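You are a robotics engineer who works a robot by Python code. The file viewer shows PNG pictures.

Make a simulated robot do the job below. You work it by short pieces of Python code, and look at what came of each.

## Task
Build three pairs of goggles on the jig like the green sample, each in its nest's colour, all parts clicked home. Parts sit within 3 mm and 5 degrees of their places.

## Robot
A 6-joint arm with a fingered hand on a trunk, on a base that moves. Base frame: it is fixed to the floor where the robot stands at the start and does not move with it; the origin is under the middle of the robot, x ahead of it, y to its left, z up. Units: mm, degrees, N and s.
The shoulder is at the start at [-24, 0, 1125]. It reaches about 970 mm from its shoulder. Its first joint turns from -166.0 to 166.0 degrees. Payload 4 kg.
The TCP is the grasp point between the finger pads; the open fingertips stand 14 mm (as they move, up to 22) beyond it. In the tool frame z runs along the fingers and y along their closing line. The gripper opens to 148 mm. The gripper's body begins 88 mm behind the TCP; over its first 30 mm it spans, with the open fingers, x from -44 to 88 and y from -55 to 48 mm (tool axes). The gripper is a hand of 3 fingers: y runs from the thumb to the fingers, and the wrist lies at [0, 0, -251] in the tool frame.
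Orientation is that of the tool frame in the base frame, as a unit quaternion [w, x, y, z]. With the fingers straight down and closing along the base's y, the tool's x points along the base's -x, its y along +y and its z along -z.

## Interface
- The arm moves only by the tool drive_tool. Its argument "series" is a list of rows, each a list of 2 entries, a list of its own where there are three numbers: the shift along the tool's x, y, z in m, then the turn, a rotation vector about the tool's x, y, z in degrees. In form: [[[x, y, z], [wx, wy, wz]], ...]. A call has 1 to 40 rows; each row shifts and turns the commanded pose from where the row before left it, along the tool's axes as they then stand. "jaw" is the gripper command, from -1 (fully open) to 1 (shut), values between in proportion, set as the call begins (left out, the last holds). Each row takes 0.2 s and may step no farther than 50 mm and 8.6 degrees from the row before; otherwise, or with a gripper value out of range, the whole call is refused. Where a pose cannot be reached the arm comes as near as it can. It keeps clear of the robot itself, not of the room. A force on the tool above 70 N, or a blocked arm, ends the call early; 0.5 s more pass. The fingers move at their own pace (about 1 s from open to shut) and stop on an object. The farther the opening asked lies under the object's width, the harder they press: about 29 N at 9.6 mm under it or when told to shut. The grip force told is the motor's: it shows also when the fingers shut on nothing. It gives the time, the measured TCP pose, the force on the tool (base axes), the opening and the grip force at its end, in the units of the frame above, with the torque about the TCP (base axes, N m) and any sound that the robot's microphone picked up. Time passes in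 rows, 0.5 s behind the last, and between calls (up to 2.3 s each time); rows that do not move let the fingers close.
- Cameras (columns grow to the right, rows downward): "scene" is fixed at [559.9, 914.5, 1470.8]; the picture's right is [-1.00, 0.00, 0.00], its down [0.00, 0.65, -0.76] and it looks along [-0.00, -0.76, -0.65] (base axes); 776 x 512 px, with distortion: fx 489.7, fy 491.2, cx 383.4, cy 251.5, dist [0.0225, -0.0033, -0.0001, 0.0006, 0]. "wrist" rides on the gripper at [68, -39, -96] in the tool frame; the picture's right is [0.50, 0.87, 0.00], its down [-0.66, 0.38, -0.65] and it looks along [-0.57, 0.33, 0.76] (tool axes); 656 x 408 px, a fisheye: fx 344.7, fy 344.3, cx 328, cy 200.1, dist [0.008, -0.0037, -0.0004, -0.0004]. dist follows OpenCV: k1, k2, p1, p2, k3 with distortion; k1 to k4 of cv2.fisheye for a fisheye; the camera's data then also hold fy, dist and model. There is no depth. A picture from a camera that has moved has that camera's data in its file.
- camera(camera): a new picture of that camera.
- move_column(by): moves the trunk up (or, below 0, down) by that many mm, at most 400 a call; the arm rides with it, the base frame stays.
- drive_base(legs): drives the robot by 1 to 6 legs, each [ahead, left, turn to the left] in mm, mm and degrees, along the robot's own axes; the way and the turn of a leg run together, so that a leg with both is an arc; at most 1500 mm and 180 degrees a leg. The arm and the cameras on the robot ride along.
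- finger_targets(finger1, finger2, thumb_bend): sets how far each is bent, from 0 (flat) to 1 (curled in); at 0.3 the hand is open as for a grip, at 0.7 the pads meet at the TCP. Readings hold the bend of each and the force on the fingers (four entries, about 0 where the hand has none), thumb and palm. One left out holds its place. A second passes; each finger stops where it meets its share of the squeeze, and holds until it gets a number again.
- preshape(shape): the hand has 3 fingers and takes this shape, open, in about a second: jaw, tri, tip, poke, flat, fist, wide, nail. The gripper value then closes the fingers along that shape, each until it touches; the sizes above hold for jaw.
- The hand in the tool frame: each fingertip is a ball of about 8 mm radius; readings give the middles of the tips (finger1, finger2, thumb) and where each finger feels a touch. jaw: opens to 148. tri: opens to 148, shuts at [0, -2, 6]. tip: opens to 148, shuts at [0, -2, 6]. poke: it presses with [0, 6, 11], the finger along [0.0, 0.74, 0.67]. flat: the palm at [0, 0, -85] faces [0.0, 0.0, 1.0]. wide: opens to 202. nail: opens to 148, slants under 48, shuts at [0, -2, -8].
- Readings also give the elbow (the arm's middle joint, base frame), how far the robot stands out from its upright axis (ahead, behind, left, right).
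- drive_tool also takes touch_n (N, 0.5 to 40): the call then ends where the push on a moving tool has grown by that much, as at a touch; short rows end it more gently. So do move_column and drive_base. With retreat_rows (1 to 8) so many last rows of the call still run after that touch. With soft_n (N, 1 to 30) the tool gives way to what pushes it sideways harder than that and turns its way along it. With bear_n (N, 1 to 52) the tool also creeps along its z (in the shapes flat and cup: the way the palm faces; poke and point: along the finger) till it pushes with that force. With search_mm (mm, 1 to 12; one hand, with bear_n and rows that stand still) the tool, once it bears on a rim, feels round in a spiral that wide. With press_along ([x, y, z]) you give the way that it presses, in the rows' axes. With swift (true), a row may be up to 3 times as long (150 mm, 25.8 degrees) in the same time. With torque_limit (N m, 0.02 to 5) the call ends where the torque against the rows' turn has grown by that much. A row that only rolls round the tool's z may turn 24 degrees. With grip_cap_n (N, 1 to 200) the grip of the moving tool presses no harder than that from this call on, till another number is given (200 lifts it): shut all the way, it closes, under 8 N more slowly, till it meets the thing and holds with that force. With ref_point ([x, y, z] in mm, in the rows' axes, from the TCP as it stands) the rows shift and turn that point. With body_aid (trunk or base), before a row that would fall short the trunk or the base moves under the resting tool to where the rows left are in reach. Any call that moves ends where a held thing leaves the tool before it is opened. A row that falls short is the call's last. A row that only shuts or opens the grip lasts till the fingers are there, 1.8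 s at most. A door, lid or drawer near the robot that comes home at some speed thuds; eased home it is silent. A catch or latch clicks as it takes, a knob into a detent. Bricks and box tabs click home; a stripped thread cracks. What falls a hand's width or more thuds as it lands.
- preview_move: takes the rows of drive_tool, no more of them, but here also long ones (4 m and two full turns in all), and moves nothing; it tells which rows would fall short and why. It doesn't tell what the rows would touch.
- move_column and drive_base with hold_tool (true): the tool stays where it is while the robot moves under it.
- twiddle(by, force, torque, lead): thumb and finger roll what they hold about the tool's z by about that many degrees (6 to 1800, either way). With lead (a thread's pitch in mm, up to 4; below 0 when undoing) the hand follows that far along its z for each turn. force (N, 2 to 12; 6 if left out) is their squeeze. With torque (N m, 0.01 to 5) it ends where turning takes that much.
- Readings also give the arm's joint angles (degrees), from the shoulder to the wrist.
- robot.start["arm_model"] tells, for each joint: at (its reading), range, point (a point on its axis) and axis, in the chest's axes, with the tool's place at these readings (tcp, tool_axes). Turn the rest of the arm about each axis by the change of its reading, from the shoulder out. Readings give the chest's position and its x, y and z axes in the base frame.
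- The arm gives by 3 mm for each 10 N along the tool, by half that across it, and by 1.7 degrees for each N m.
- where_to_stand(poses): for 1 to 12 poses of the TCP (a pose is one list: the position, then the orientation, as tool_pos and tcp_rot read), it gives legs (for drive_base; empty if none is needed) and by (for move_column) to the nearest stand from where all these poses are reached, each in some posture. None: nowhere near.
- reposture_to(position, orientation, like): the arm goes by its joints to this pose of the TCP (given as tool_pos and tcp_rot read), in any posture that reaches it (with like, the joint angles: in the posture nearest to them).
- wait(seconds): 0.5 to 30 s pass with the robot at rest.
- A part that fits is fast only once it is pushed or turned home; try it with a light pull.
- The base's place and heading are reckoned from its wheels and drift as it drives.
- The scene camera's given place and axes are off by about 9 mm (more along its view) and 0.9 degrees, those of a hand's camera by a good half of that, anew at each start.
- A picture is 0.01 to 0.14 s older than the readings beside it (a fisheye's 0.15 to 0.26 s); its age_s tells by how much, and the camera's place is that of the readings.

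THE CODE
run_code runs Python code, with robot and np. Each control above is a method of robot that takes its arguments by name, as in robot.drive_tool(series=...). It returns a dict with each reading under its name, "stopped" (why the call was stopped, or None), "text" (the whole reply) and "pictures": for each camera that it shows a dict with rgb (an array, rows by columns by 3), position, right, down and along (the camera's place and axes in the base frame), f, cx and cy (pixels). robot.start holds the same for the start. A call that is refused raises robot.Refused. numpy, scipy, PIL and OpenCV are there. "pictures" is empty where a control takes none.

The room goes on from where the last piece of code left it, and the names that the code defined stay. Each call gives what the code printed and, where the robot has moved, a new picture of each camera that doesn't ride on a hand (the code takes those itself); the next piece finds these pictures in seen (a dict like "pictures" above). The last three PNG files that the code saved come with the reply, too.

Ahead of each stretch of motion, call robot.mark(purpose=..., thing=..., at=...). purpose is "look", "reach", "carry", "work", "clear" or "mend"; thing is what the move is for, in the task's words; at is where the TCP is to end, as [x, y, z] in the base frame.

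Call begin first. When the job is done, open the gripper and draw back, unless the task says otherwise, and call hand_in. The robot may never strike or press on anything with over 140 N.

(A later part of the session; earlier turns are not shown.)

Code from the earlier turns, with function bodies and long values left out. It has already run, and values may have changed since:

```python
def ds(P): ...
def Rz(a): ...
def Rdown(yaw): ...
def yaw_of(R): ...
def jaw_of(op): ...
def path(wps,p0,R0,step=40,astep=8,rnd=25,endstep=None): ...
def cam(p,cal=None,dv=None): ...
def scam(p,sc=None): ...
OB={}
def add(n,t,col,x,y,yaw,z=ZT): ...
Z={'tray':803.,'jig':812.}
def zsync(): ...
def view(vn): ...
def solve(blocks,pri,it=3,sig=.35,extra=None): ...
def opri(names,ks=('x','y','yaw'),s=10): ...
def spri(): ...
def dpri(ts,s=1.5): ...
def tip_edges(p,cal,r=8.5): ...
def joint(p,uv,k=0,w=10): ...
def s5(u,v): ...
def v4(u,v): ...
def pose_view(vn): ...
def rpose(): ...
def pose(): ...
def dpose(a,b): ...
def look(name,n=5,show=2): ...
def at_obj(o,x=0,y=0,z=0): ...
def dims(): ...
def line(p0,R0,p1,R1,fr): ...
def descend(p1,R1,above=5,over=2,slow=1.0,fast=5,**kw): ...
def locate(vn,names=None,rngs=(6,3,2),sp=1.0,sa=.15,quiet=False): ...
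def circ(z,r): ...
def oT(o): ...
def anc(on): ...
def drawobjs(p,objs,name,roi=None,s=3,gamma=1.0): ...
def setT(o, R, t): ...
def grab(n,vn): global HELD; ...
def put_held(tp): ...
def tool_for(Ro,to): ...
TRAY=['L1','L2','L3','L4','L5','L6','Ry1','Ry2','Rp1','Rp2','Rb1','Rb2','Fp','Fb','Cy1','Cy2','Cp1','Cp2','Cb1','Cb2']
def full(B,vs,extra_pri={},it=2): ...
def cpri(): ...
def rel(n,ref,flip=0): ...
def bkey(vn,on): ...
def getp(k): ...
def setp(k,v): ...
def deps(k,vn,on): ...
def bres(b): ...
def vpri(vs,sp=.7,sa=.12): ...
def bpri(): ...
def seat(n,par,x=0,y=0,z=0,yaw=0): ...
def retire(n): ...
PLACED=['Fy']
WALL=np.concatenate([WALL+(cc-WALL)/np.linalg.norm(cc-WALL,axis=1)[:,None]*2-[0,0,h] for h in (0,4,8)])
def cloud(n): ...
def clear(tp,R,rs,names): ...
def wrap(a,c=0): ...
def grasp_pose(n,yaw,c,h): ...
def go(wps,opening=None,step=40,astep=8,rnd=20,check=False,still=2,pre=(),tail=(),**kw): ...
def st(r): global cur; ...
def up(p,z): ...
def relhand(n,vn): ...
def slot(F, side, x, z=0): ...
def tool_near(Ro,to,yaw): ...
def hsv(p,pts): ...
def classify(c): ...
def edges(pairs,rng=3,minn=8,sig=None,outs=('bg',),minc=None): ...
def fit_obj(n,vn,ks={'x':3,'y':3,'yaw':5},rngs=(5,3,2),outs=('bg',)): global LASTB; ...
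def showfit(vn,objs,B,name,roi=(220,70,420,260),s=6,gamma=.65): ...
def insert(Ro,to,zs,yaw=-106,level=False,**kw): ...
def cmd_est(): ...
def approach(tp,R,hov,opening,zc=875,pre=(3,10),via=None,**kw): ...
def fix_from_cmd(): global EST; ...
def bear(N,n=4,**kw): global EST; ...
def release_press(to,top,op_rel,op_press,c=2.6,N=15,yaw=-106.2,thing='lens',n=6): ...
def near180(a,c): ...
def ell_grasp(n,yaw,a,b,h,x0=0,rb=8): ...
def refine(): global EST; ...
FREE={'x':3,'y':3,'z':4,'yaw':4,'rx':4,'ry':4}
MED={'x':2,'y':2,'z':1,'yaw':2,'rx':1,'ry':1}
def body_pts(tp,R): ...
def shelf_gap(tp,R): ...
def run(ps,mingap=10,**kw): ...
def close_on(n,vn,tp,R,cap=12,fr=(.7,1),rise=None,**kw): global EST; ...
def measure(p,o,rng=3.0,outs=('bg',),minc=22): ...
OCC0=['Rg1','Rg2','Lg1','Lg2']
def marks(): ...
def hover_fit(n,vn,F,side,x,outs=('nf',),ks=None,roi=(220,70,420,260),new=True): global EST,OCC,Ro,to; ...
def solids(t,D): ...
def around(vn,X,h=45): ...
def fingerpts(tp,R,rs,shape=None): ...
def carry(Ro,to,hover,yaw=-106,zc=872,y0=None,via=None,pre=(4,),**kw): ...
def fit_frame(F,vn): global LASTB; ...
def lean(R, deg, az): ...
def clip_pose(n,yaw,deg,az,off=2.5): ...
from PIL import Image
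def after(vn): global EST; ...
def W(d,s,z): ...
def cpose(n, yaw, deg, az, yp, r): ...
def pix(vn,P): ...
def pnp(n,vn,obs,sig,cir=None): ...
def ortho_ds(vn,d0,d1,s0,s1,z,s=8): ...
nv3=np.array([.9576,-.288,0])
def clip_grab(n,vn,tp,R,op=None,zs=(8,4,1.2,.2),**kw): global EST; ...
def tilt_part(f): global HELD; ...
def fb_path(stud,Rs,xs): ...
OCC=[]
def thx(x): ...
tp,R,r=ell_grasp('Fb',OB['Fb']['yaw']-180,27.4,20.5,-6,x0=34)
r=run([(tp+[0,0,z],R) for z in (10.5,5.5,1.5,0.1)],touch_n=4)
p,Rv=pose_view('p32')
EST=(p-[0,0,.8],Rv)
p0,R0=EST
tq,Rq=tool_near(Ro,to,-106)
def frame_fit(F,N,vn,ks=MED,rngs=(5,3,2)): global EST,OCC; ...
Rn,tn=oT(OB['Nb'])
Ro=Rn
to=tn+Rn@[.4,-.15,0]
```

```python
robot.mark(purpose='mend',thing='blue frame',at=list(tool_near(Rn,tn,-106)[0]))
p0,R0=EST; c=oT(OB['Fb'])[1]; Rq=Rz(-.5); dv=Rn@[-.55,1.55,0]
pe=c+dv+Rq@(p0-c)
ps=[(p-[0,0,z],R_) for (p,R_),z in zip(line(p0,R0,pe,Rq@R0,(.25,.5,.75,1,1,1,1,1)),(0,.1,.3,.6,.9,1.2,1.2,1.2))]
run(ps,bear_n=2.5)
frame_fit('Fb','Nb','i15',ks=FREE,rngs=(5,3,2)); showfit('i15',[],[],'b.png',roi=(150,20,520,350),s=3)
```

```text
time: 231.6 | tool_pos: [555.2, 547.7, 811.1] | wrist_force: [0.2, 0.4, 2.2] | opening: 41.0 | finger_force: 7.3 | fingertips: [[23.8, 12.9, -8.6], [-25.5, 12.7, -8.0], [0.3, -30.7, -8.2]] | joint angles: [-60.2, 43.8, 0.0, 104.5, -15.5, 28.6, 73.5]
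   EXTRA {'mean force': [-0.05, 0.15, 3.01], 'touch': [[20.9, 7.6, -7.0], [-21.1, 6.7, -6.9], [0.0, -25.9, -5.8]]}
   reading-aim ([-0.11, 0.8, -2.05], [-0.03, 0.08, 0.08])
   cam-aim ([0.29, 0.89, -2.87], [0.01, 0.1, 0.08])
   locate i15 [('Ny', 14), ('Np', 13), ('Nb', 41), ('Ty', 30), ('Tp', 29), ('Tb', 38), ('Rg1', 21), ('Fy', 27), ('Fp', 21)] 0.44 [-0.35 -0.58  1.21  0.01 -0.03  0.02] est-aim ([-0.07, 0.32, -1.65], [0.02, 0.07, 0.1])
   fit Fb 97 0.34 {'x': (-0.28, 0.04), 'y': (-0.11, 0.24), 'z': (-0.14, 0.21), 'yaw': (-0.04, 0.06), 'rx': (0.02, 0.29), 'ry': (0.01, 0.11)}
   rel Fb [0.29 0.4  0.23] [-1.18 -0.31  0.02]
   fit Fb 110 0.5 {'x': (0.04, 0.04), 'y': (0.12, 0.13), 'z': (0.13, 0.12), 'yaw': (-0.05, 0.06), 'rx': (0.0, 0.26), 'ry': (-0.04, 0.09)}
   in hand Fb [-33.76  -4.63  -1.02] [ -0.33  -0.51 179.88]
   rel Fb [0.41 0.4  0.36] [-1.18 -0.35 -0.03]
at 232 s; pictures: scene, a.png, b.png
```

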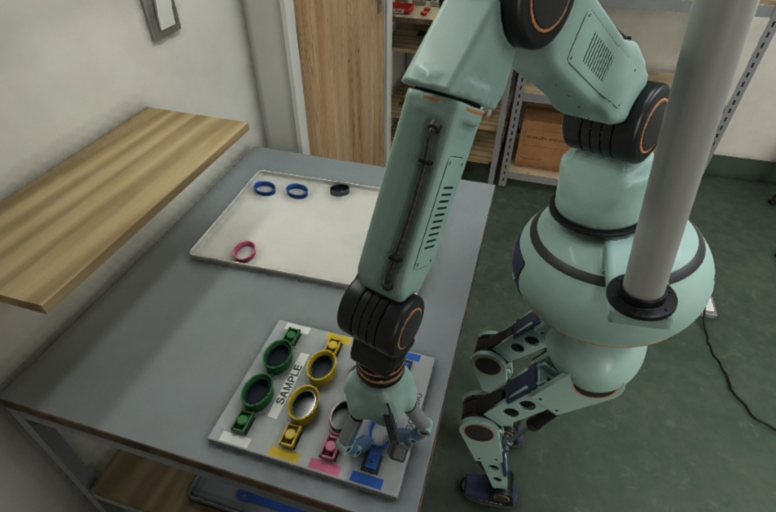

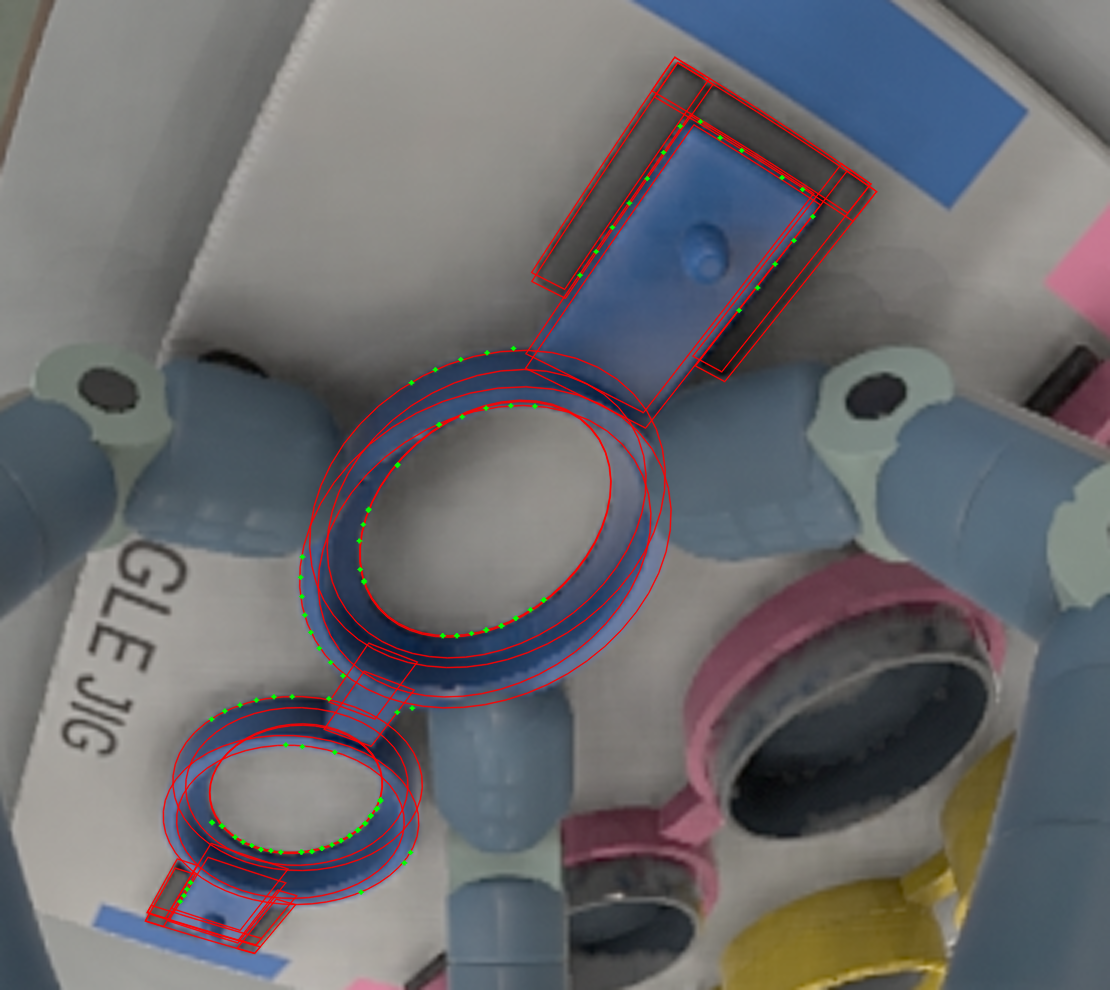

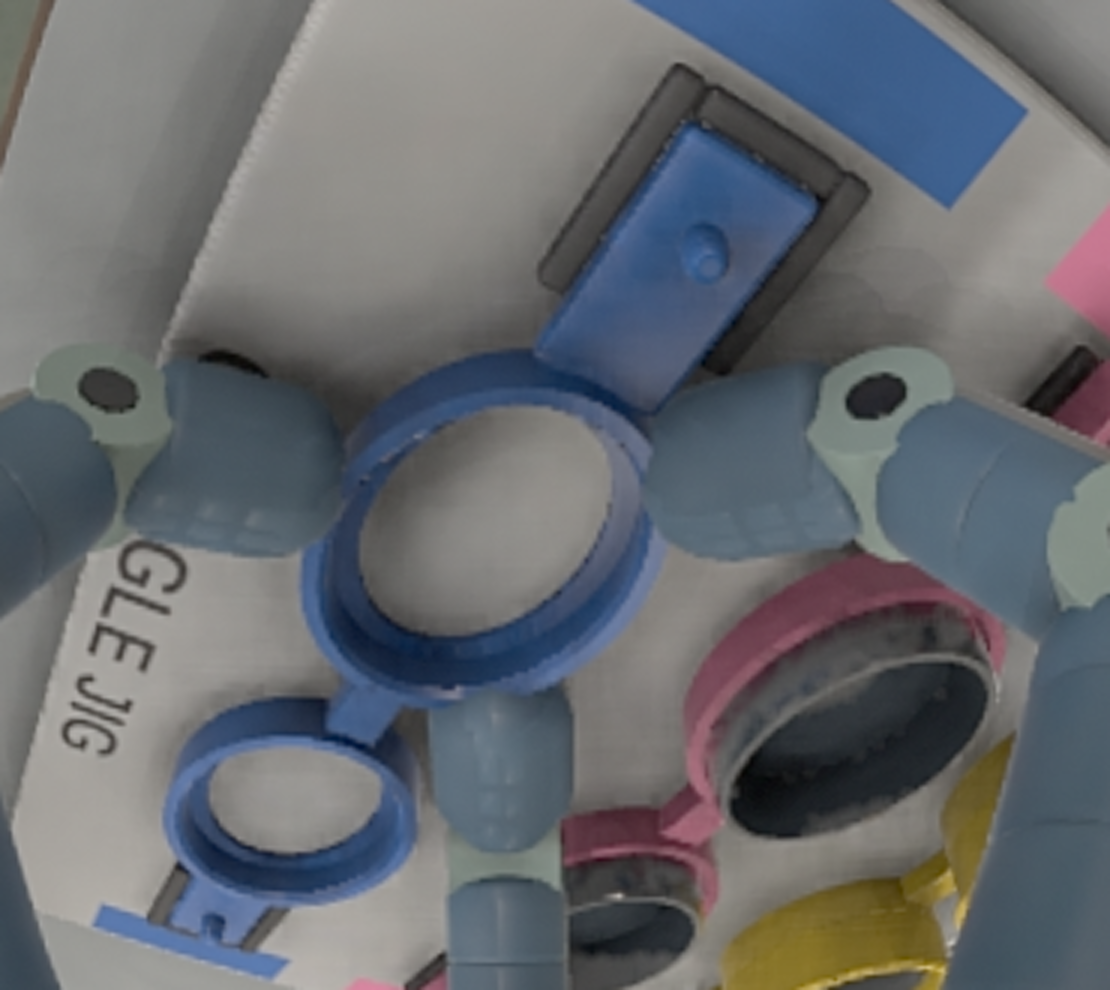

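```python
seat('Fb','Nb',.35,.35,0,0); PLACED.append('Fb')
Image.fromarray(np.vstack([np.hstack([ortho_ds(v,300,400,100,190,11,5) for v in ('p13','p30','p15')]),np.hstack([ortho_ds(v,470,570,140,230,11,5) for v in ('p28','p21','p19')])])).save('a.png')
Image.fromarray(np.hstack([ortho_ds(v,70,170,230,320,11,5) for v in ('p25','p14','p17')])).save('b.png')
D=np.c_[ds(WALL),WALL[:,2]-Z['tray']]; m=D[:,2]>10
for d in (340,440,520): i=np.argmin(abs(D[:,0]-d)+1000*(D[:,1]>200)+1000*~m); print(D[i].round(1))
for s in (200,270,400): i=np.argmin(abs(D[:,1]-s)+1000*(D[:,0]<300)+1000*~m); print(D[i].round(1))
i=np.argmin(abs(D[:,1]-270)+1000*(D[:,0]>300)+1000*(D[:,2]<8)); print(D[i].round(1))
```

```text
[498.6 133.8  10. ]
[498.6 133.8  10. ]
[519.5 134.7  10.1]
[558.4 199.3  10.4]
[555.2 270.   10.6]
[549.6 400.3  10.9]
[ 94.7 270.4   8.5]
at 232 s; pictures: a.png, b.png
```

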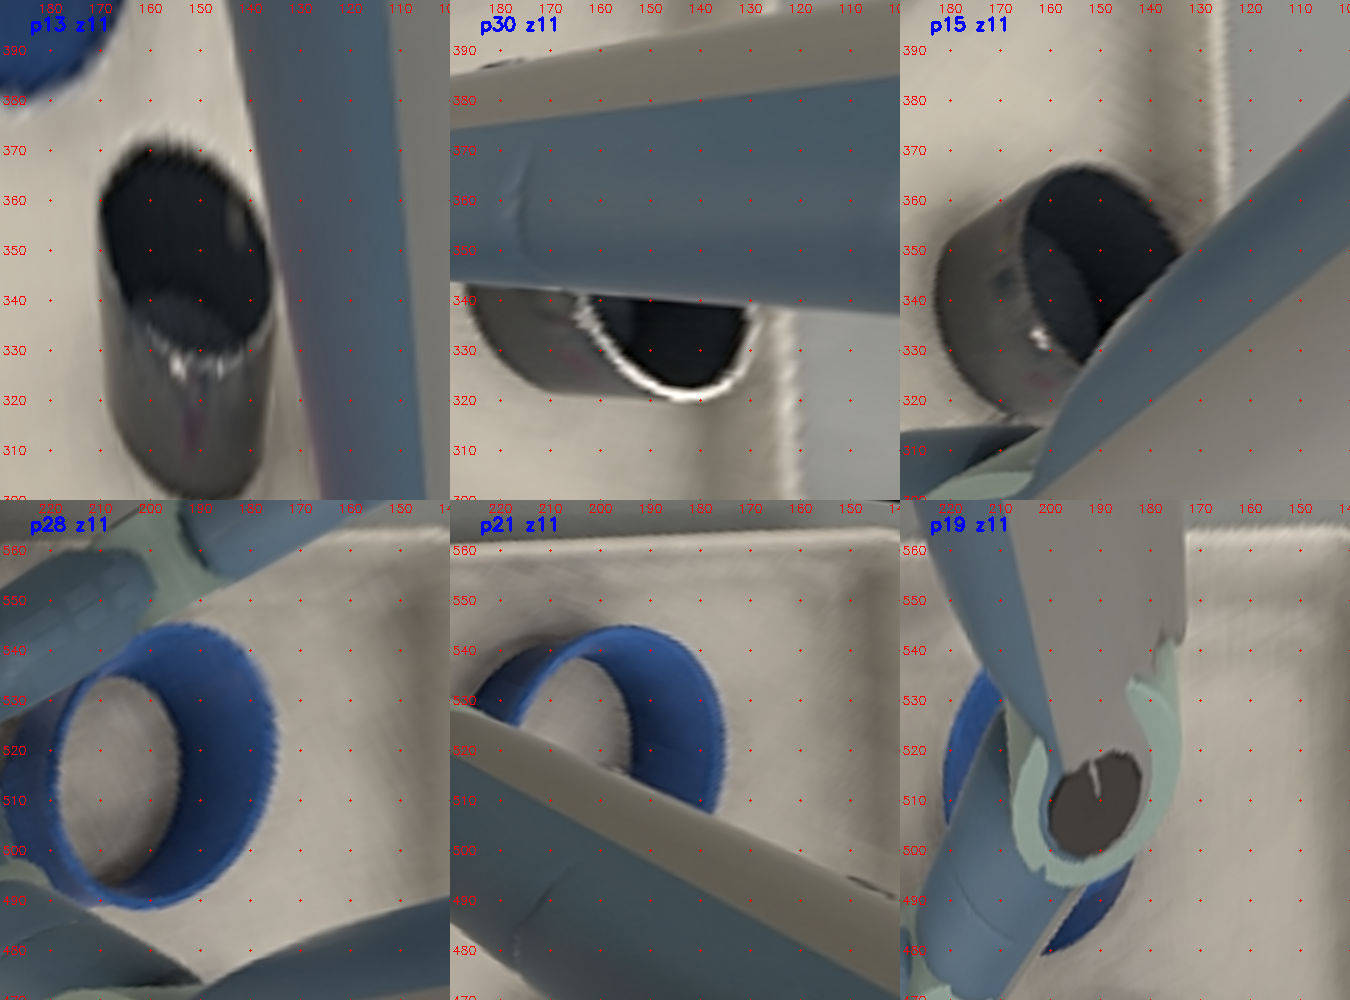

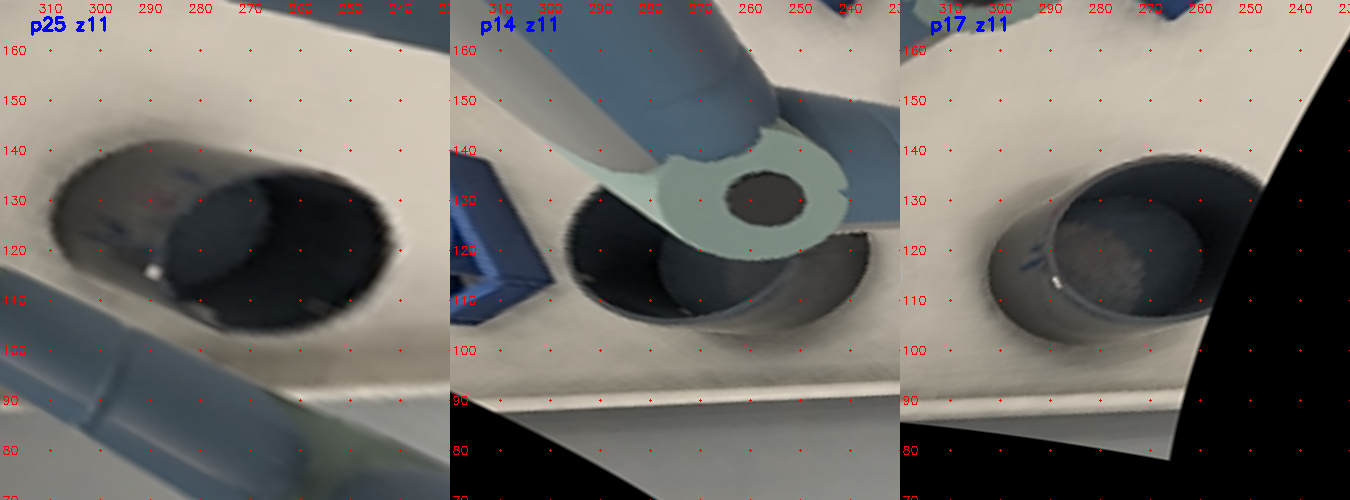

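```python
P=[]
for z,o in ((11,0),(11,1.5),(10.5,3),(7,-.7),(3,-1.6),(0,-2.5)):
    for s in np.arange(115,460,2.): P+=[W(92.3-(s-270)*.045-o,s,Z['tray']+z),W(560.5-(s-180)*.045+o,s,Z['tray']+z)]
    for d in np.arange(86,562,2.): P+=[W(d,125+(d-340)*.045-o,Z['tray']+z),W(d,440+(d-110)*.045+o,Z['tray']+z)]
WALL=np.array(P)
for n in ('L1','L6'):
    for k in (0,60):
      out=[]
      for dy in (-15,-8,0,8,15):
        yaw=(OB[n]['yaw']+k+dy+166)%120-166
        tp,R,r=ell_grasp(n,yaw,23.55,16.5,2.6)
        out.append((round(yaw),min(clear(tp,R,30,[m for m in TRAY if m!=n]+['wall']))))
      print(n,k,out)
for n in ('Cb1','Cb2'):
    for k in (0,180):
        R=Rdown(OB[n]['yaw']-90-k); tp=at_obj(OB[n])-R[:,1]*3
        print(n,round(OB[n]['yaw']-90-k),clear(tp,R,25,[m for m in TRAY if m not in (n,'L1')]+['wall']),min(clear(tp,R,25,['L1'])))
```

```text
L1 0 [(-54, (-1.0, 'wall')), (-47, (1.0, 'wall')), (-159, (0.2, 'wall')), (-151, (-1.7, 'wall')), (-144, (-2.8, 'wall'))]
L1 60 [(-114, (-4.2, 'wall')), (-107, (-4.1, 'wall')), (-99, (-4.1, 'wall')), (-91, (-3.9, 'wall')), (-84, (-3.8, 'wall'))]
L6 0 [(-126, (-4.3, 'wall')), (-119, (-4.1, 'wall')), (-111, (-3.7, 'wall')), (-103, (-3.2, 'wall')), (-96, (-2.6, 'wall'))]
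L6 60 [(-66, (-1.7, 'wall')), (-59, (-3.4, 'wall')), (-51, (-4.2, 'wall')), (-163, (-4.4, 'wall')), (-156, (-4.3, 'wall'))]
Cb1 -51 [(3.8, 'Rp1'), (36.9, 'Rp1'), (55.6, 'Rp1')] (30.8, 'L1')
Cb1 -231 [(50.3, 'Rp1'), (32.2, 'Rp1'), (1.8, 'Rp1')] (2.5, 'L1')
Cb2 -76 [(22.1, 'wall'), (4.5, 'Rp1'), (-7.2, 'wall')] (21.2, 'L1')
Cb2 -256 [(25.7, 'wall'), (-4.7, 'wall'), (4.1, 'Rp1')] (-6.1, 'L1')
at 232 s; pictures: none, as the robot has not moved
```

```python
p,Rv=pose_view('i15'); EST=(p-[0,0,.9],Rv); p0,R0=EST
tp,R,r=ell_grasp('L1',-44,23.55,16.5,2.5)
robot.mark(purpose='reach',thing='lens',at=list(tp))
sh=-R0[:,1]*1.5
ps=[(p0+sh*.6+[0,0,.6],R0),(p0+sh+[0,0,4],R0),(p0+sh+[0,0,13],R0),(p0+sh+[0,0,23],R0)]
e=ps[-1]
ps+=path([(up(e[0],862),R0),(up(tp,852),R),(tp+[0,0,17],R)],e[0],e[1],40,8,20)+[(tp+[0,0,z],R) for z in (13,12,12,12)]
run(ps,jaw=jaw_of(47))
OCC=[]; look('p33',show=0); locate('p33',TRAY); EST=pose_view('p33'); fit_obj('L1','p33'); showfit('p33',['L1'],LASTB,'a.png',roi=(150,20,520,300),s=3)
tp,R,r=ell_grasp('L1',-44,23.55,16.5,2.5); print(clear(tp,R,31,[m for m in TRAY if m!='L1']+['wall']))
```

```text
time: 236.1 | tool_pos: [475.8, 111.4, 825.7] | wrist_force: [-0.1, 0.4, 0.5] | opening: 47.7 | finger_force: 0.1 | fingertips: [[27.1, 16.1, -8.2], [-26.9, 14.9, -8.0], [-0.3, -32.2, -8.2]] | joint angles: [1.4, 25.2, 0.0, 143.9, 1.4, 3.3, -64.8]
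   EXTRA {'mean force': [0.06, -0.2, 0.11]}
   reading-aim ([-1.71, -0.75, 1.41], [-0.15, -0.06, -0.67])
   cam-aim ([-1.81, -0.28, 1.05], [-0.16, 0.01, -0.61])
   locate p33 [('L1', 47), ('L6', 46), ('Rp1', 94), ('Rp2', 23), ('Rb1', 22)] 0.35 [-0.26  0.13 -0.08  0.08  0.01  0.01] est-aim ([-2.08, -0.14, 0.96], [-0.08, 0.02, -0.6])
   fit L1 46 0.49 {'x': (0.02, 0.05), 'y': (-0.01, 0.06), 'yaw': (0.58, 0.46)}
[(1.5, 'wall'), (15.2, 'Cb1'), (1.6, 'wall')]
at 236 s; pictures: scene, a.png
```

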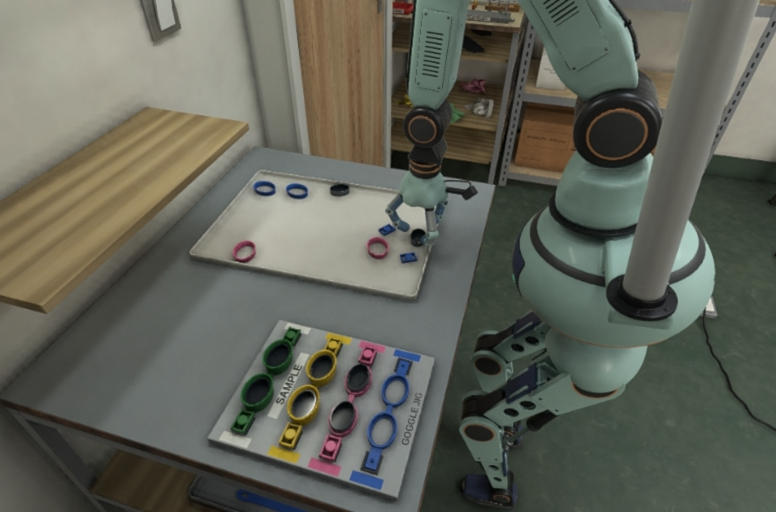

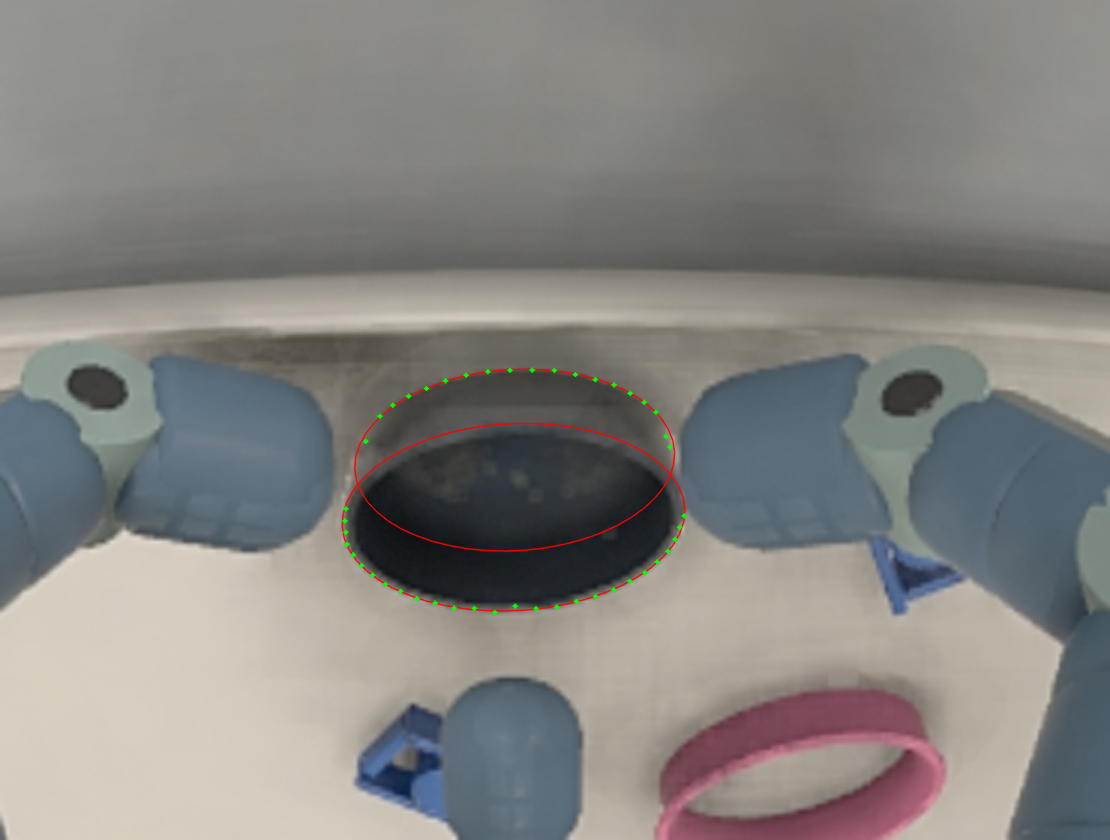

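```python
R=lean(R,1.2,-16.7)
close_on('L1','p34',tp,R,cap=10,fr=(.55,.9,1),touch_n=4); print(cur['finger forces'],cur['touch'])
assert 30<cur['opening']<39
Ro,to=slot('Fb',-1,34); yw=yaw_of(tool_near(Ro,to,-60)[1]); print(yw)
tq,Rq=tool_near(Ro,to+[0,0,1.4],-60); print(clear(tq,Rq,30,['L5','L2','Cp1']))
robot.mark(purpose='carry',thing='lens',at=list(tq))
carry(Ro,to,14.5,yaw=-60,zc=866,pre=(4,12,20))
print(cur['finger forces'],cur['touch'])
hover_fit('L1','h15','Fb',-1,34,ks={**MED,'z':.4})
```

```text
time: 237.4 | tool_pos: [479.9, 113.8, 812.5] | wrist_force: [-0.2, -0.1, 0.3] | opening: 47.7 | finger_force: 0.0 | fingertips: [[27.1, 16.1, -8.2], [-26.9, 14.9, -8.0], [-0.3, -32.2, -8.2]] | joint angles: [0.9, 28.2, 0.0, 142.0, 4.6, 3.3, -68.5]
   reading-aim ([2.34, 1.56, 0.21], [0.19, -0.13, 0.31])
time: 238.8 | tool_pos: [479.9, 113.8, 812.5] | wrist_force: [-0.4, 0.1, -0.6] | opening: 33.7 | finger_force: 9.6 | fingertips: [[19.6, 12.6, -8.0], [-20.8, 12.1, -8.3], [0.6, -26.3, -8.6]] | joint angles: [0.9, 28.2, 0.0, 142.0, 4.5, 3.3, -68.5]
   EXTRA {'mean force': [-0.2, -0.22, 0.52], 'touch': [[14.8, 10.6, -3.1], [-16.9, 9.6, -3.6], [-3.9, -22.4, -1.3]]}
   reading-aim ([2.34, 1.56, 0.21], [0.19, -0.13, 0.31])
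   cam-aim ([1.5, 1.34, 0.17], [0.15, -0.25, 0.47])
   locate p34 [('L6', 29), ('Rp1', 82), ('Rb1', 11), ('Cb2', 11)] 0.39 [ 0.09  0.36 -0.79 -0.    0.2  -0.01] est-aim ([1.59, 1.71, -0.62], [0.15, -0.05, 0.46])
   fit L1 34 0.37 {'x': (1.35, 0.06), 'y': (-0.62, 0.06), 'yaw': (-0.38, 0.54)}
   in hand L1 [-4.42 -1.33  7.8 ] [ -1.17   0.31 124.55]
[7.3, 8.3, 0.1, 0.0, 7.6, 0.1] [[14.8, 10.6, -3.1], [-16.9, 9.6, -3.6], [-3.9, -22.4, -1.3]]
-51.032666228378694
[(54.5, 'L5'), (-1.6, 'L5'), (55.9, 'L5')]
time: 242.7 | tool_pos: [528.8, 485.9, 835.6] | wrist_force: [0.4, -0.2, -0.5] | opening: 33.5 | finger_force: 9.7 | fingertips: [[20.8, 10.6, -8.3], [-20.8, 12.1, -8.3], [-0.3, -25.4, -8.2]] | joint angles: [-56.2, 35.5, 0.0, 117.3, -13.7, 23.9, 12.8]
   EXTRA {'mean force': [0.38, -0.21, -0.19], 'touch': [[13.9, 10.1, -3.8], [-18.0, 8.5, -2.9], [-4.4, -21.3, -0.7]]}
   reading-aim ([-1.23, -1.77, 1.04], [-0.12, -0.25, 0.21])
[6.4, 9.1, 0.0, 0.0, 8.3, 0.0] [[13.9, 10.1, -3.8], [-18.0, 8.5, -2.9], [-4.4, -21.3, -0.7]]
   cam-aim ([-0.67, -1.56, 0.36], [-0.19, -0.34, 0.19])
   locate h15 [('Ny', 9), ('Np', 10), ('Nb', 17), ('Ty', 18), ('Tp', 23), ('Tb', 35), ('Fg', 13), ('Rg1', 27), ('Rg2', 16), ('Fy', 23), ('Ry2', 17), ('Fp', 20), ('Fb', 53)] 0.51 [-0.5  -0.13  0.34 -0.14  0.14 -0.08] est-aim ([-1.17, -1.7, 0.7], [-0.33, -0.2, 0.11])
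   frame [52] [0.22, 0.32, 0.01]
   fit L1 27 0.62 {'x': (-0.06, 0.25), 'y': (-0.4, 0.18), 'z': (-0.51, 0.26), 'yaw': (0.68, 1.23), 'rx': (2.45, 0.65), 'ry': (0.4, 0.78)}
   in hand L1 [-4.7  -1.63  8.32] [  1.28   0.72 125.24]
   rel L1 [-2.26  0.58 14.72] [2.17 0.66 0.8 ]
at 243 s; pictures: scene, b.png, a.png
```

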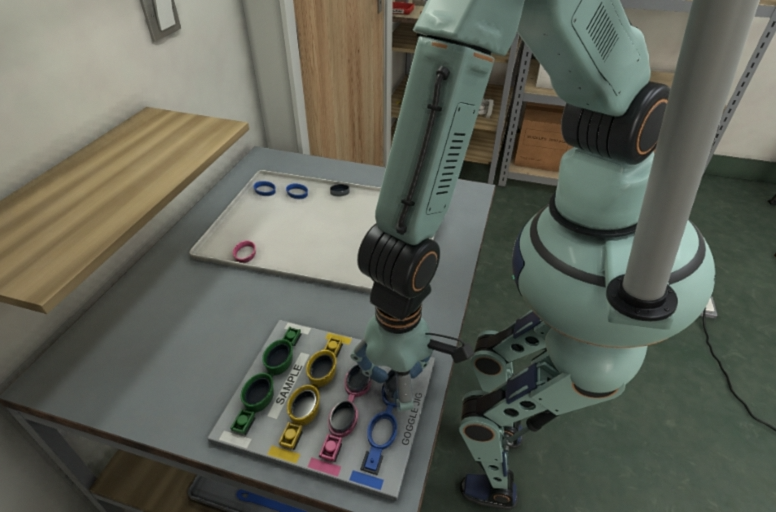

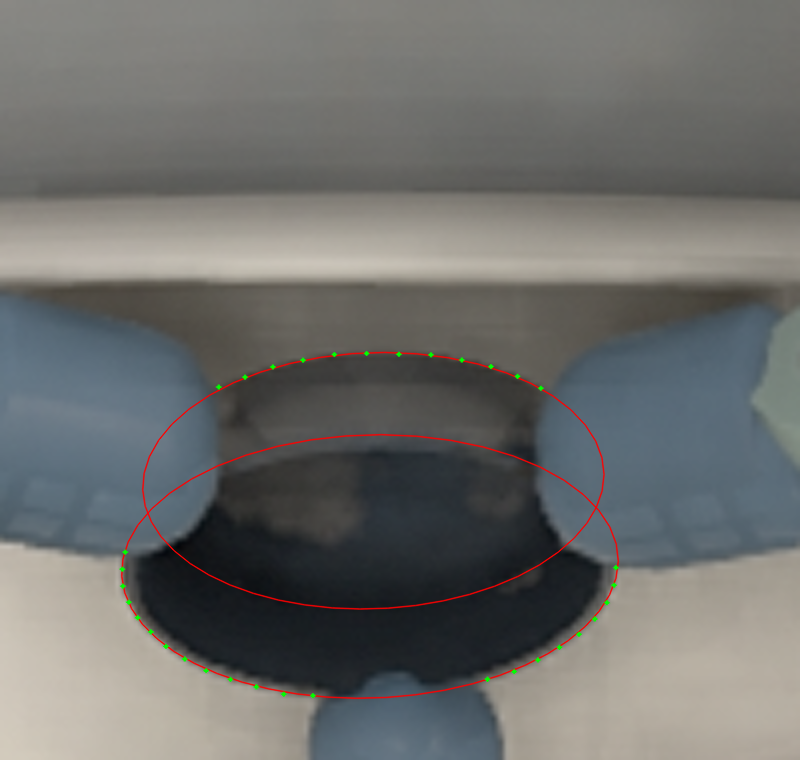

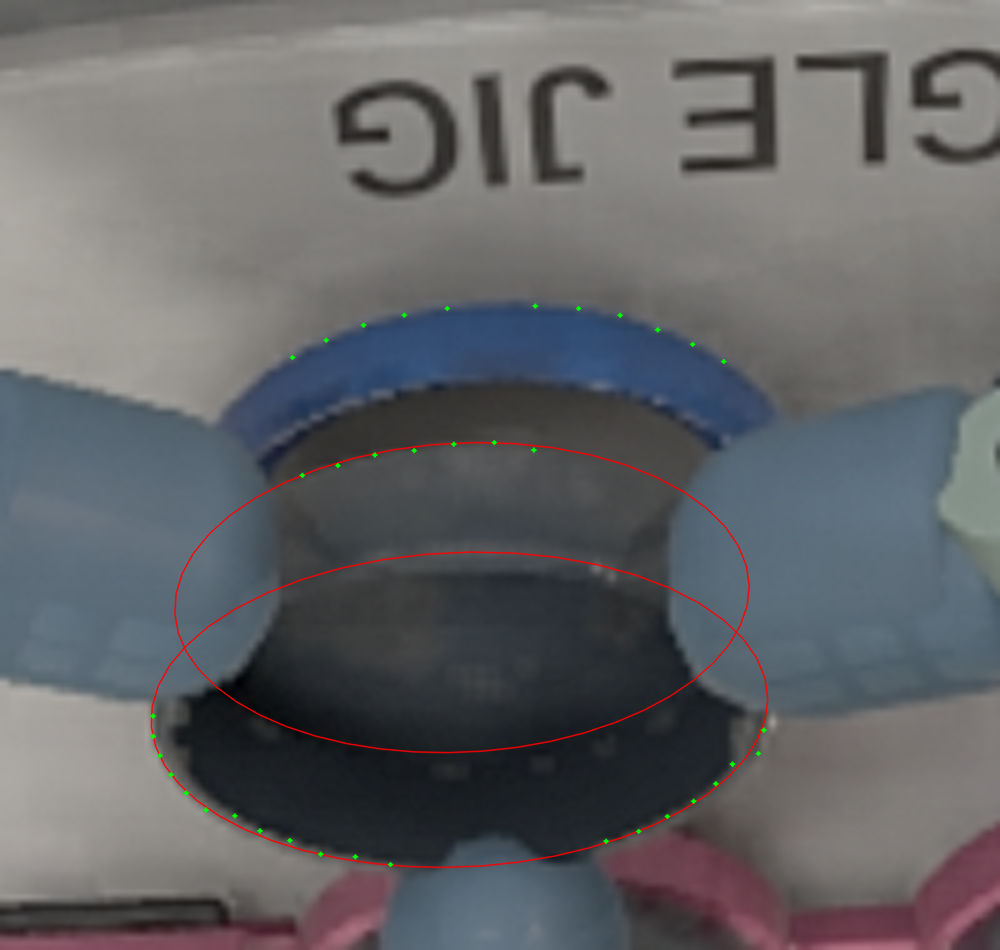

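```python
tilt_part((.5,.5))
tq,Rq=tool_near(Ro,to+[0,0,1.2],-60); c=clear(tq,Rq,[23.5,24,26],['L5','L2','Cp1']); print(c); assert min(c)[0]>0
robot.mark(purpose='work',thing='lens',at=list(tq))
insert(Ro,to,(12.4,10.2,8.7,7.2,5.8,4.4,3.1,1.9,.8,0,0,0),yaw=-60,level=True,touch_n=14)
print(cur['finger forces'],cur['touch'])
look('i16',show=0); put_held(pose_view('i16')); OCC=OCC0+PLACED+['L1']; locate('i16',marks()); put_held(pose_view('i16')); rel('L1',(Ro,to))
showfit('i16',['L1'],[],'a.png',s=4)
```

```text
[(50.3, 'L5'), (2.7, 'L5'), (53.6, 'L5')]
time: 245.3 | tool_pos: [532.2, 489.0, 821.2] | wrist_force: [-0.8, -1.3, 8.8] | opening: 33.9 | finger_force: 9.6 | fingertips: [[20.8, 10.6, -8.3], [-21.3, 12.0, -7.7], [0.0, -26.9, -8.7]] | joint angles: [-56.6, 37.4, 0.0, 117.3, -18.0, 21.3, 18.2]
   EXTRA {'mean force': [-0.51, -0.02, 8.09], 'touch': [[14.0, 11.3, -3.2], [-18.0, 8.0, -2.8], [-4.1, -21.3, -1.3]], 'heard': 'snap'}
   reading-aim ([2.31, 0.98, 0.71], [0.21, -0.1, 0.02])
[6.6, 10.2, 0.0, 0.1, 10.4, 0.0] [[14.0, 11.3, -3.2], [-18.0, 8.0, -2.8], [-4.1, -21.3, -1.3]]
   cam-aim ([0.6, -0.59, 0.55], [0.18, 0.0, 0.06])
   locate i16 [('Ny', 9), ('Np', 9), ('Nb', 24), ('Ty', 18), ('Tp', 26), ('Tb', 29), ('Rg1', 21), ('Rg2', 15), ('Fy', 20), ('Ry2', 15), ('Fp', 23), ('Fb', 48)] 0.53 [-0.16  0.78 -0.03  0.01  0.02 -0.07] est-aim ([0.44, 0.19, 0.52], [0.19, 0.02, -0.01])
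   rel L1 [ 0.33 -0.36  0.51] [ 0.08 -0.18 -0.01]
at 245 s; pictures: scene, a.png
```

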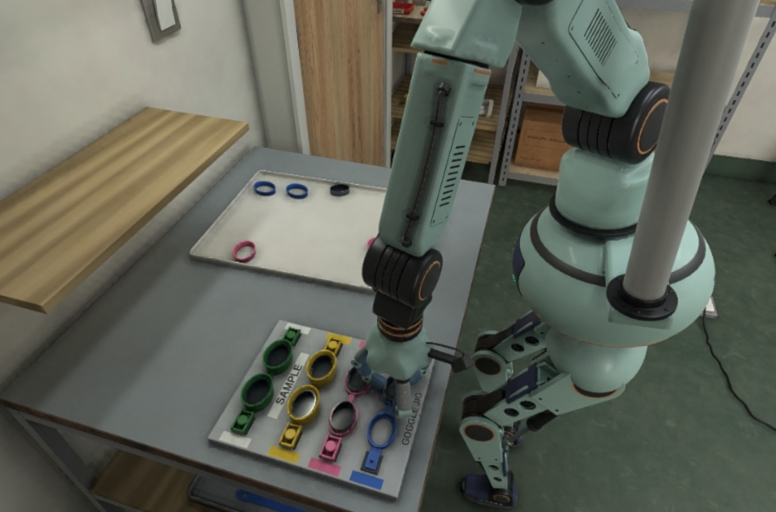

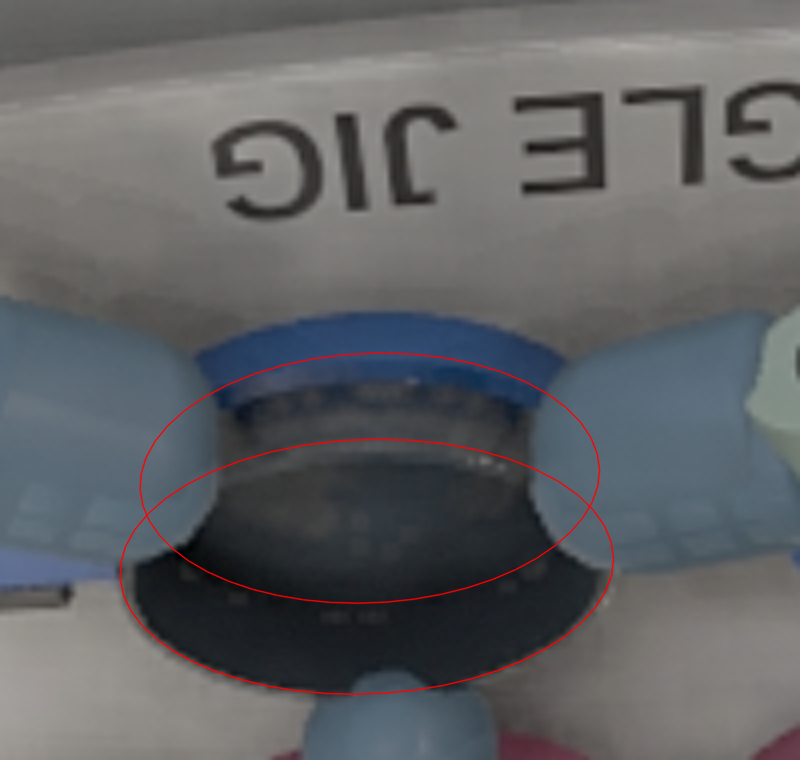

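```python
seat('L1','Fb',-34,0,1.4,0); PLACED.append('L1')
for yaw in (-66,-70,-73,-76):
    tp,R,r=ell_grasp('L6',yaw,23.55,16.5,2.6); print(yaw,round(r,1),clear(tp,R,29.5,['wall','Rb1']))
def leave(vn,dz):
    global EST
    p,Rv=pose_view(vn); EST=(p-[0,0,dz],Rv)
leave('i16',1.8)
tp,R,r=ell_grasp('L6',-71,23.55,16.5,2.6)
robot.mark(purpose='reach',thing='lens',at=list(tp))
approach(tp,R,12,42,zc=862,pre=(2.2,6,15))
OCC=[]; look('p35',show=0); locate('p35',TRAY); EST=pose_view('p35'); fit_obj('L6','p35'); showfit('p35',['L6'],LASTB,'a.png',roi=(150,20,520,300),s=3)
tp,R,r=ell_grasp('L6',-71,23.55,16.5,2.6); print(clear(tp,R,cur['opening']/2+8,['wall']))
```

```text
-66 27.1 [(44.3, 'wall'), (4.4, 'wall'), (-1.5, 'wall')]
-70 27.1 [(44.7, 'wall'), (2.7, 'wall'), (-0.3, 'wall')]
-73 27.1 [(44.9, 'wall'), (1.7, 'wall'), (0.8, 'wall')]
-76 27.1 [(45.2, 'wall'), (0.8, 'wall'), (2.2, 'wall')]
time: 250.2 | tool_pos: [654.6, -67.5, 824.1] | wrist_force: [-0.1, 0.6, 0.4] | opening: 41.2 | finger_force: 0.0 | fingertips: [[25.0, 14.1, -8.2], [-25.0, 14.0, -7.6], [0.3, -28.7, -7.8]] | joint angles: [14.1, 41.9, 0.0, 97.1, 3.8, 33.7, -52.6]
   EXTRA {'mean force': [0.13, -0.34, -0.16]}
   reading-aim ([-0.14, -0.11, -0.29], [0.03, -0.16, -0.04])
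   cam-aim ([0.54, -1.46, -1.47], [0.21, -0.11, -0.0])
   locate p35 [('L6', 41), ('Rb1', 87), ('Rb2', 26)] 0.43 [-0.8   0.82 -0.73  0.06  0.02 -0.06] est-aim ([-0.26, -0.63, -2.19], [0.28, -0.09, -0.06])
   fit L6 38 0.54 {'x': (0.02, 0.06), 'y': (-0.1, 0.06), 'yaw': (-1.14, 0.52)}
[(43.8, 'wall'), (2.6, 'wall'), (0.3, 'wall')]
at 250 s; pictures: scene, a.png
```

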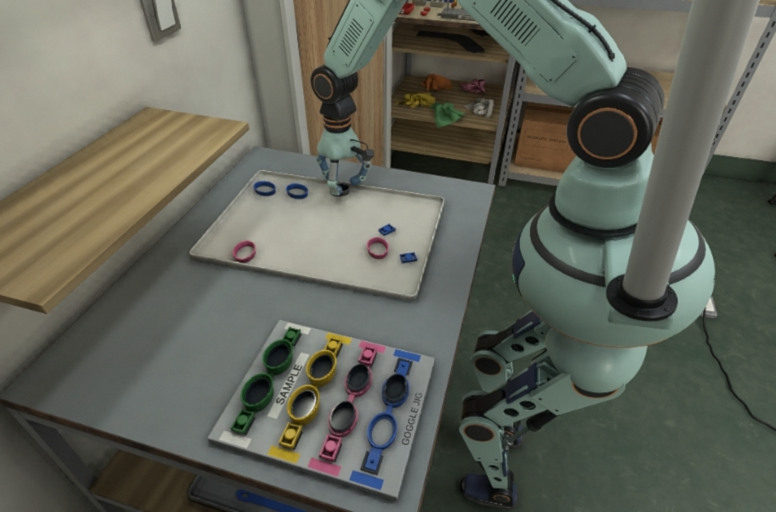

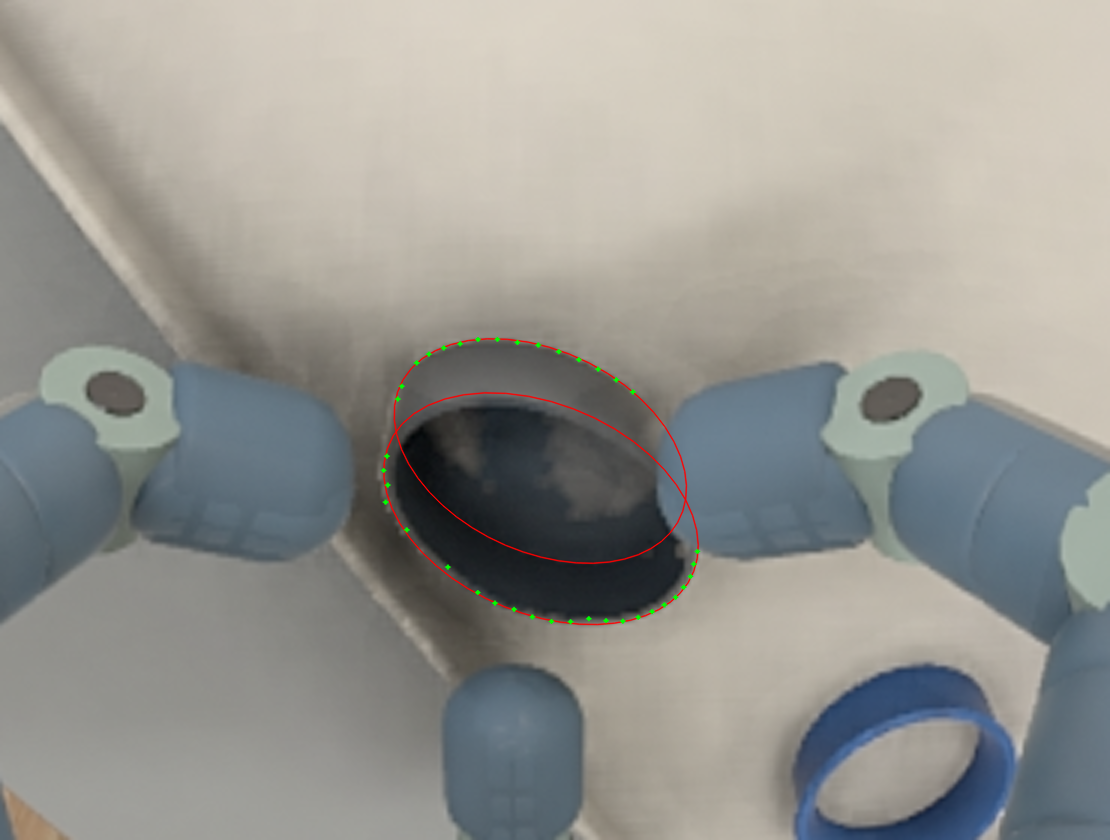

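```python
close_on('L6','p36',tp,R,cap=10,fr=(.5,.88,1),touch_n=4); print(cur['finger forces'],cur['touch'])
Ro,to=slot('Fb',1,34); tq,Rq=tool_near(Ro,to+[0,0,1.3],-30); print(yaw_of(Rq),clear(tq,Rq,25.5,['L1','L2','Cp2']),clear(tq,Rq,29,['L1','L2','Cp2']))
tq,Rq=tool_near(Ro,to+[0,0,1.3],-190); print(yaw_of(Rq),clear(tq,Rq,25.5,['L1','L2','Cp2']))
```

```text
time: 251.1 | tool_pos: [654.8, -67.3, 813.8] | wrist_force: [-0.5, 0.8, -0.6] | opening: 41.2 | finger_force: 0.0 | fingertips: [[25.0, 14.1, -8.2], [-25.0, 14.0, -7.6], [0.3, -28.7, -7.8]] | joint angles: [13.7, 42.8, 0.0, 97.3, 3.0, 32.3, -51.7]
   reading-aim ([-0.08, 0.24, 1.41], [-0.39, -0.15, -0.2])
time: 252.1 | tool_pos: [654.7, -67.3, 813.3] | wrist_force: [0.4, 0.8, 0.3] | opening: 33.9 | finger_force: 10.3 | fingertips: [[22.4, 11.9, -10.0], [-21.9, 12.1, -8.5], [0.1, -25.2, -10.0]] | joint angles: [13.7, 42.9, 0.0, 97.3, 3.0, 32.3, -51.7]
   EXTRA {'mean force': [0.05, 0.18, 0.52], 'touch': [[14.6, 13.4, -2.0], [-15.3, 12.5, -0.6], [5.0, -19.8, -2.2]]}
   reading-aim ([-0.18, 0.24, 0.91], [-0.39, -0.15, -0.04])
   cam-aim ([-1.42, 0.18, 1.86], [-0.33, -0.15, -0.1])
   locate p36 [('Rb1', 65)] 0.26 [ 1.35  0.58 -1.76  0.02 -0.04  0.05] est-aim ([-0.07, 0.76, 0.1], [-0.32, -0.19, -0.05])
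   fit L6 37 0.5 {'x': (-0.47, 0.06), 'y': (0.66, 0.06), 'yaw': (0.68, 0.5)}
   in hand L6 [0.82 3.54 8.7 ] [ 0.34  0.14 79.76]
[7.1, 8.9, 0.0, 0.0, 6.5, 0.1] [[14.6, 13.4, -2.0], [-15.3, 12.5, -0.6], [5.0, -19.8, -2.2]]
-6.229231782218505 [(44.3, 'L1'), (10.1, 'L2'), (0.9, 'L1')] [(46.6, 'L1'), (9.2, 'L2'), (-0.4, 'L1')]
173.7707682177815 [(2.8, 'L2'), (25.9, 'L1'), (44.6, 'L2')]
at 252 s; pictures: scene, b.png
```

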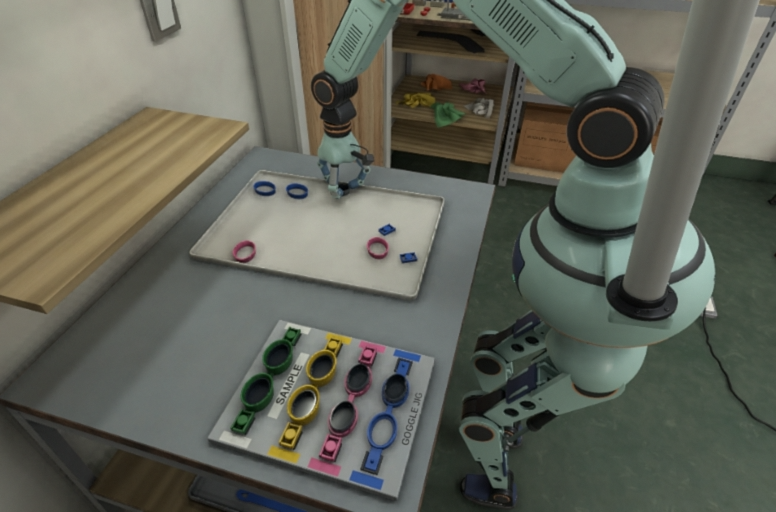

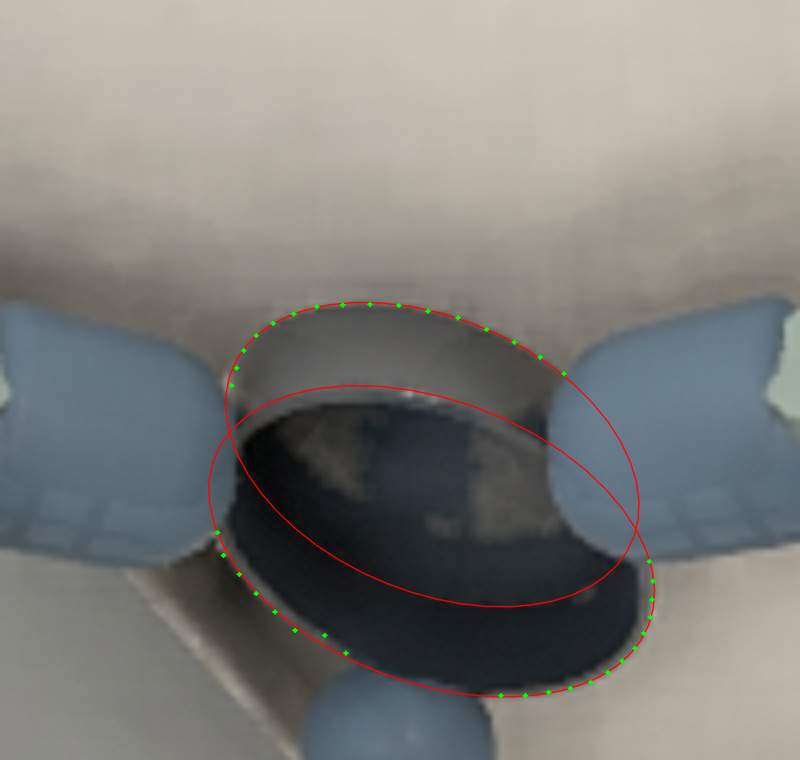

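```python
tq,Rq=tool_near(Ro,to+[0,0,1.4],-30)
robot.mark(purpose='carry',thing='lens',at=list(tq))
carry(Ro,to,14.5,yaw=-30,zc=866,pre=(4,12,20))
print(cur['finger forces'],cur['touch'])
hover_fit('L6','h16','Fb',1,34,ks={**MED,'z':.4,'yaw':4})
```

```text
time: 257.4 | tool_pos: [551.9, 545.2, 839.0] | wrist_force: [0.3, 0.1, -0.5] | opening: 33.8 | finger_force: 10.2 | fingertips: [[21.7, 12.6, -8.4], [-21.9, 12.1, -8.5], [0.1, -25.2, -10.0]] | joint angles: [-60.2, 39.9, 0.0, 106.5, -13.0, 30.1, -28.9]
   EXTRA {'mean force': [-0.03, -0.28, 0.34], 'touch': [[16.0, 12.7, -2.5], [-16.3, 13.0, -1.0], [3.4, -18.9, -2.4]]}
   reading-aim ([0.61, 0.26, 3.61], [0.29, 0.12, -0.19])
[7.0, 7.7, 0.0, 0.0, 6.4, 0.0] [[16.0, 12.7, -2.5], [-16.3, 13.0, -1.0], [3.4, -18.9, -2.4]]
   cam-aim ([-0.19, -1.27, 2.34], [0.29, 0.18, -0.21])
   locate h16 [('Ny', 18), ('Np', 14), ('Nb', 21), ('Ty', 21), ('Tp', 33), ('Tb', 32), ('Rg1', 12), ('Rg2', 14), ('Fy', 24), ('Ry1', 18), ('Ry2', 12), ('Fp', 19), ('Fb', 31)] 0.57 [-0.79  0.28  0.91  0.02  0.14  0.06] est-aim ([-0.98, -0.99, 3.25], [0.31, 0.32, -0.15])
   frame [32] [0.31, 0.47, 0.02]
   fit L6 30 0.55 {'x': (-0.41, 0.24), 'y': (-0.16, 0.12), 'z': (0.45, 0.26), 'yaw': (1.34, 1.01), 'rx': (-0.51, 0.78), 'ry': (-0.61, 0.74)}
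   in hand L6 [1.21 3.34 8.26] [-0.16 -0.47 81.1 ]
   rel L6 [-1.54  0.9  18.22] [-0.11 -0.82  1.18]
at 257 s; pictures: scene, a.png
```

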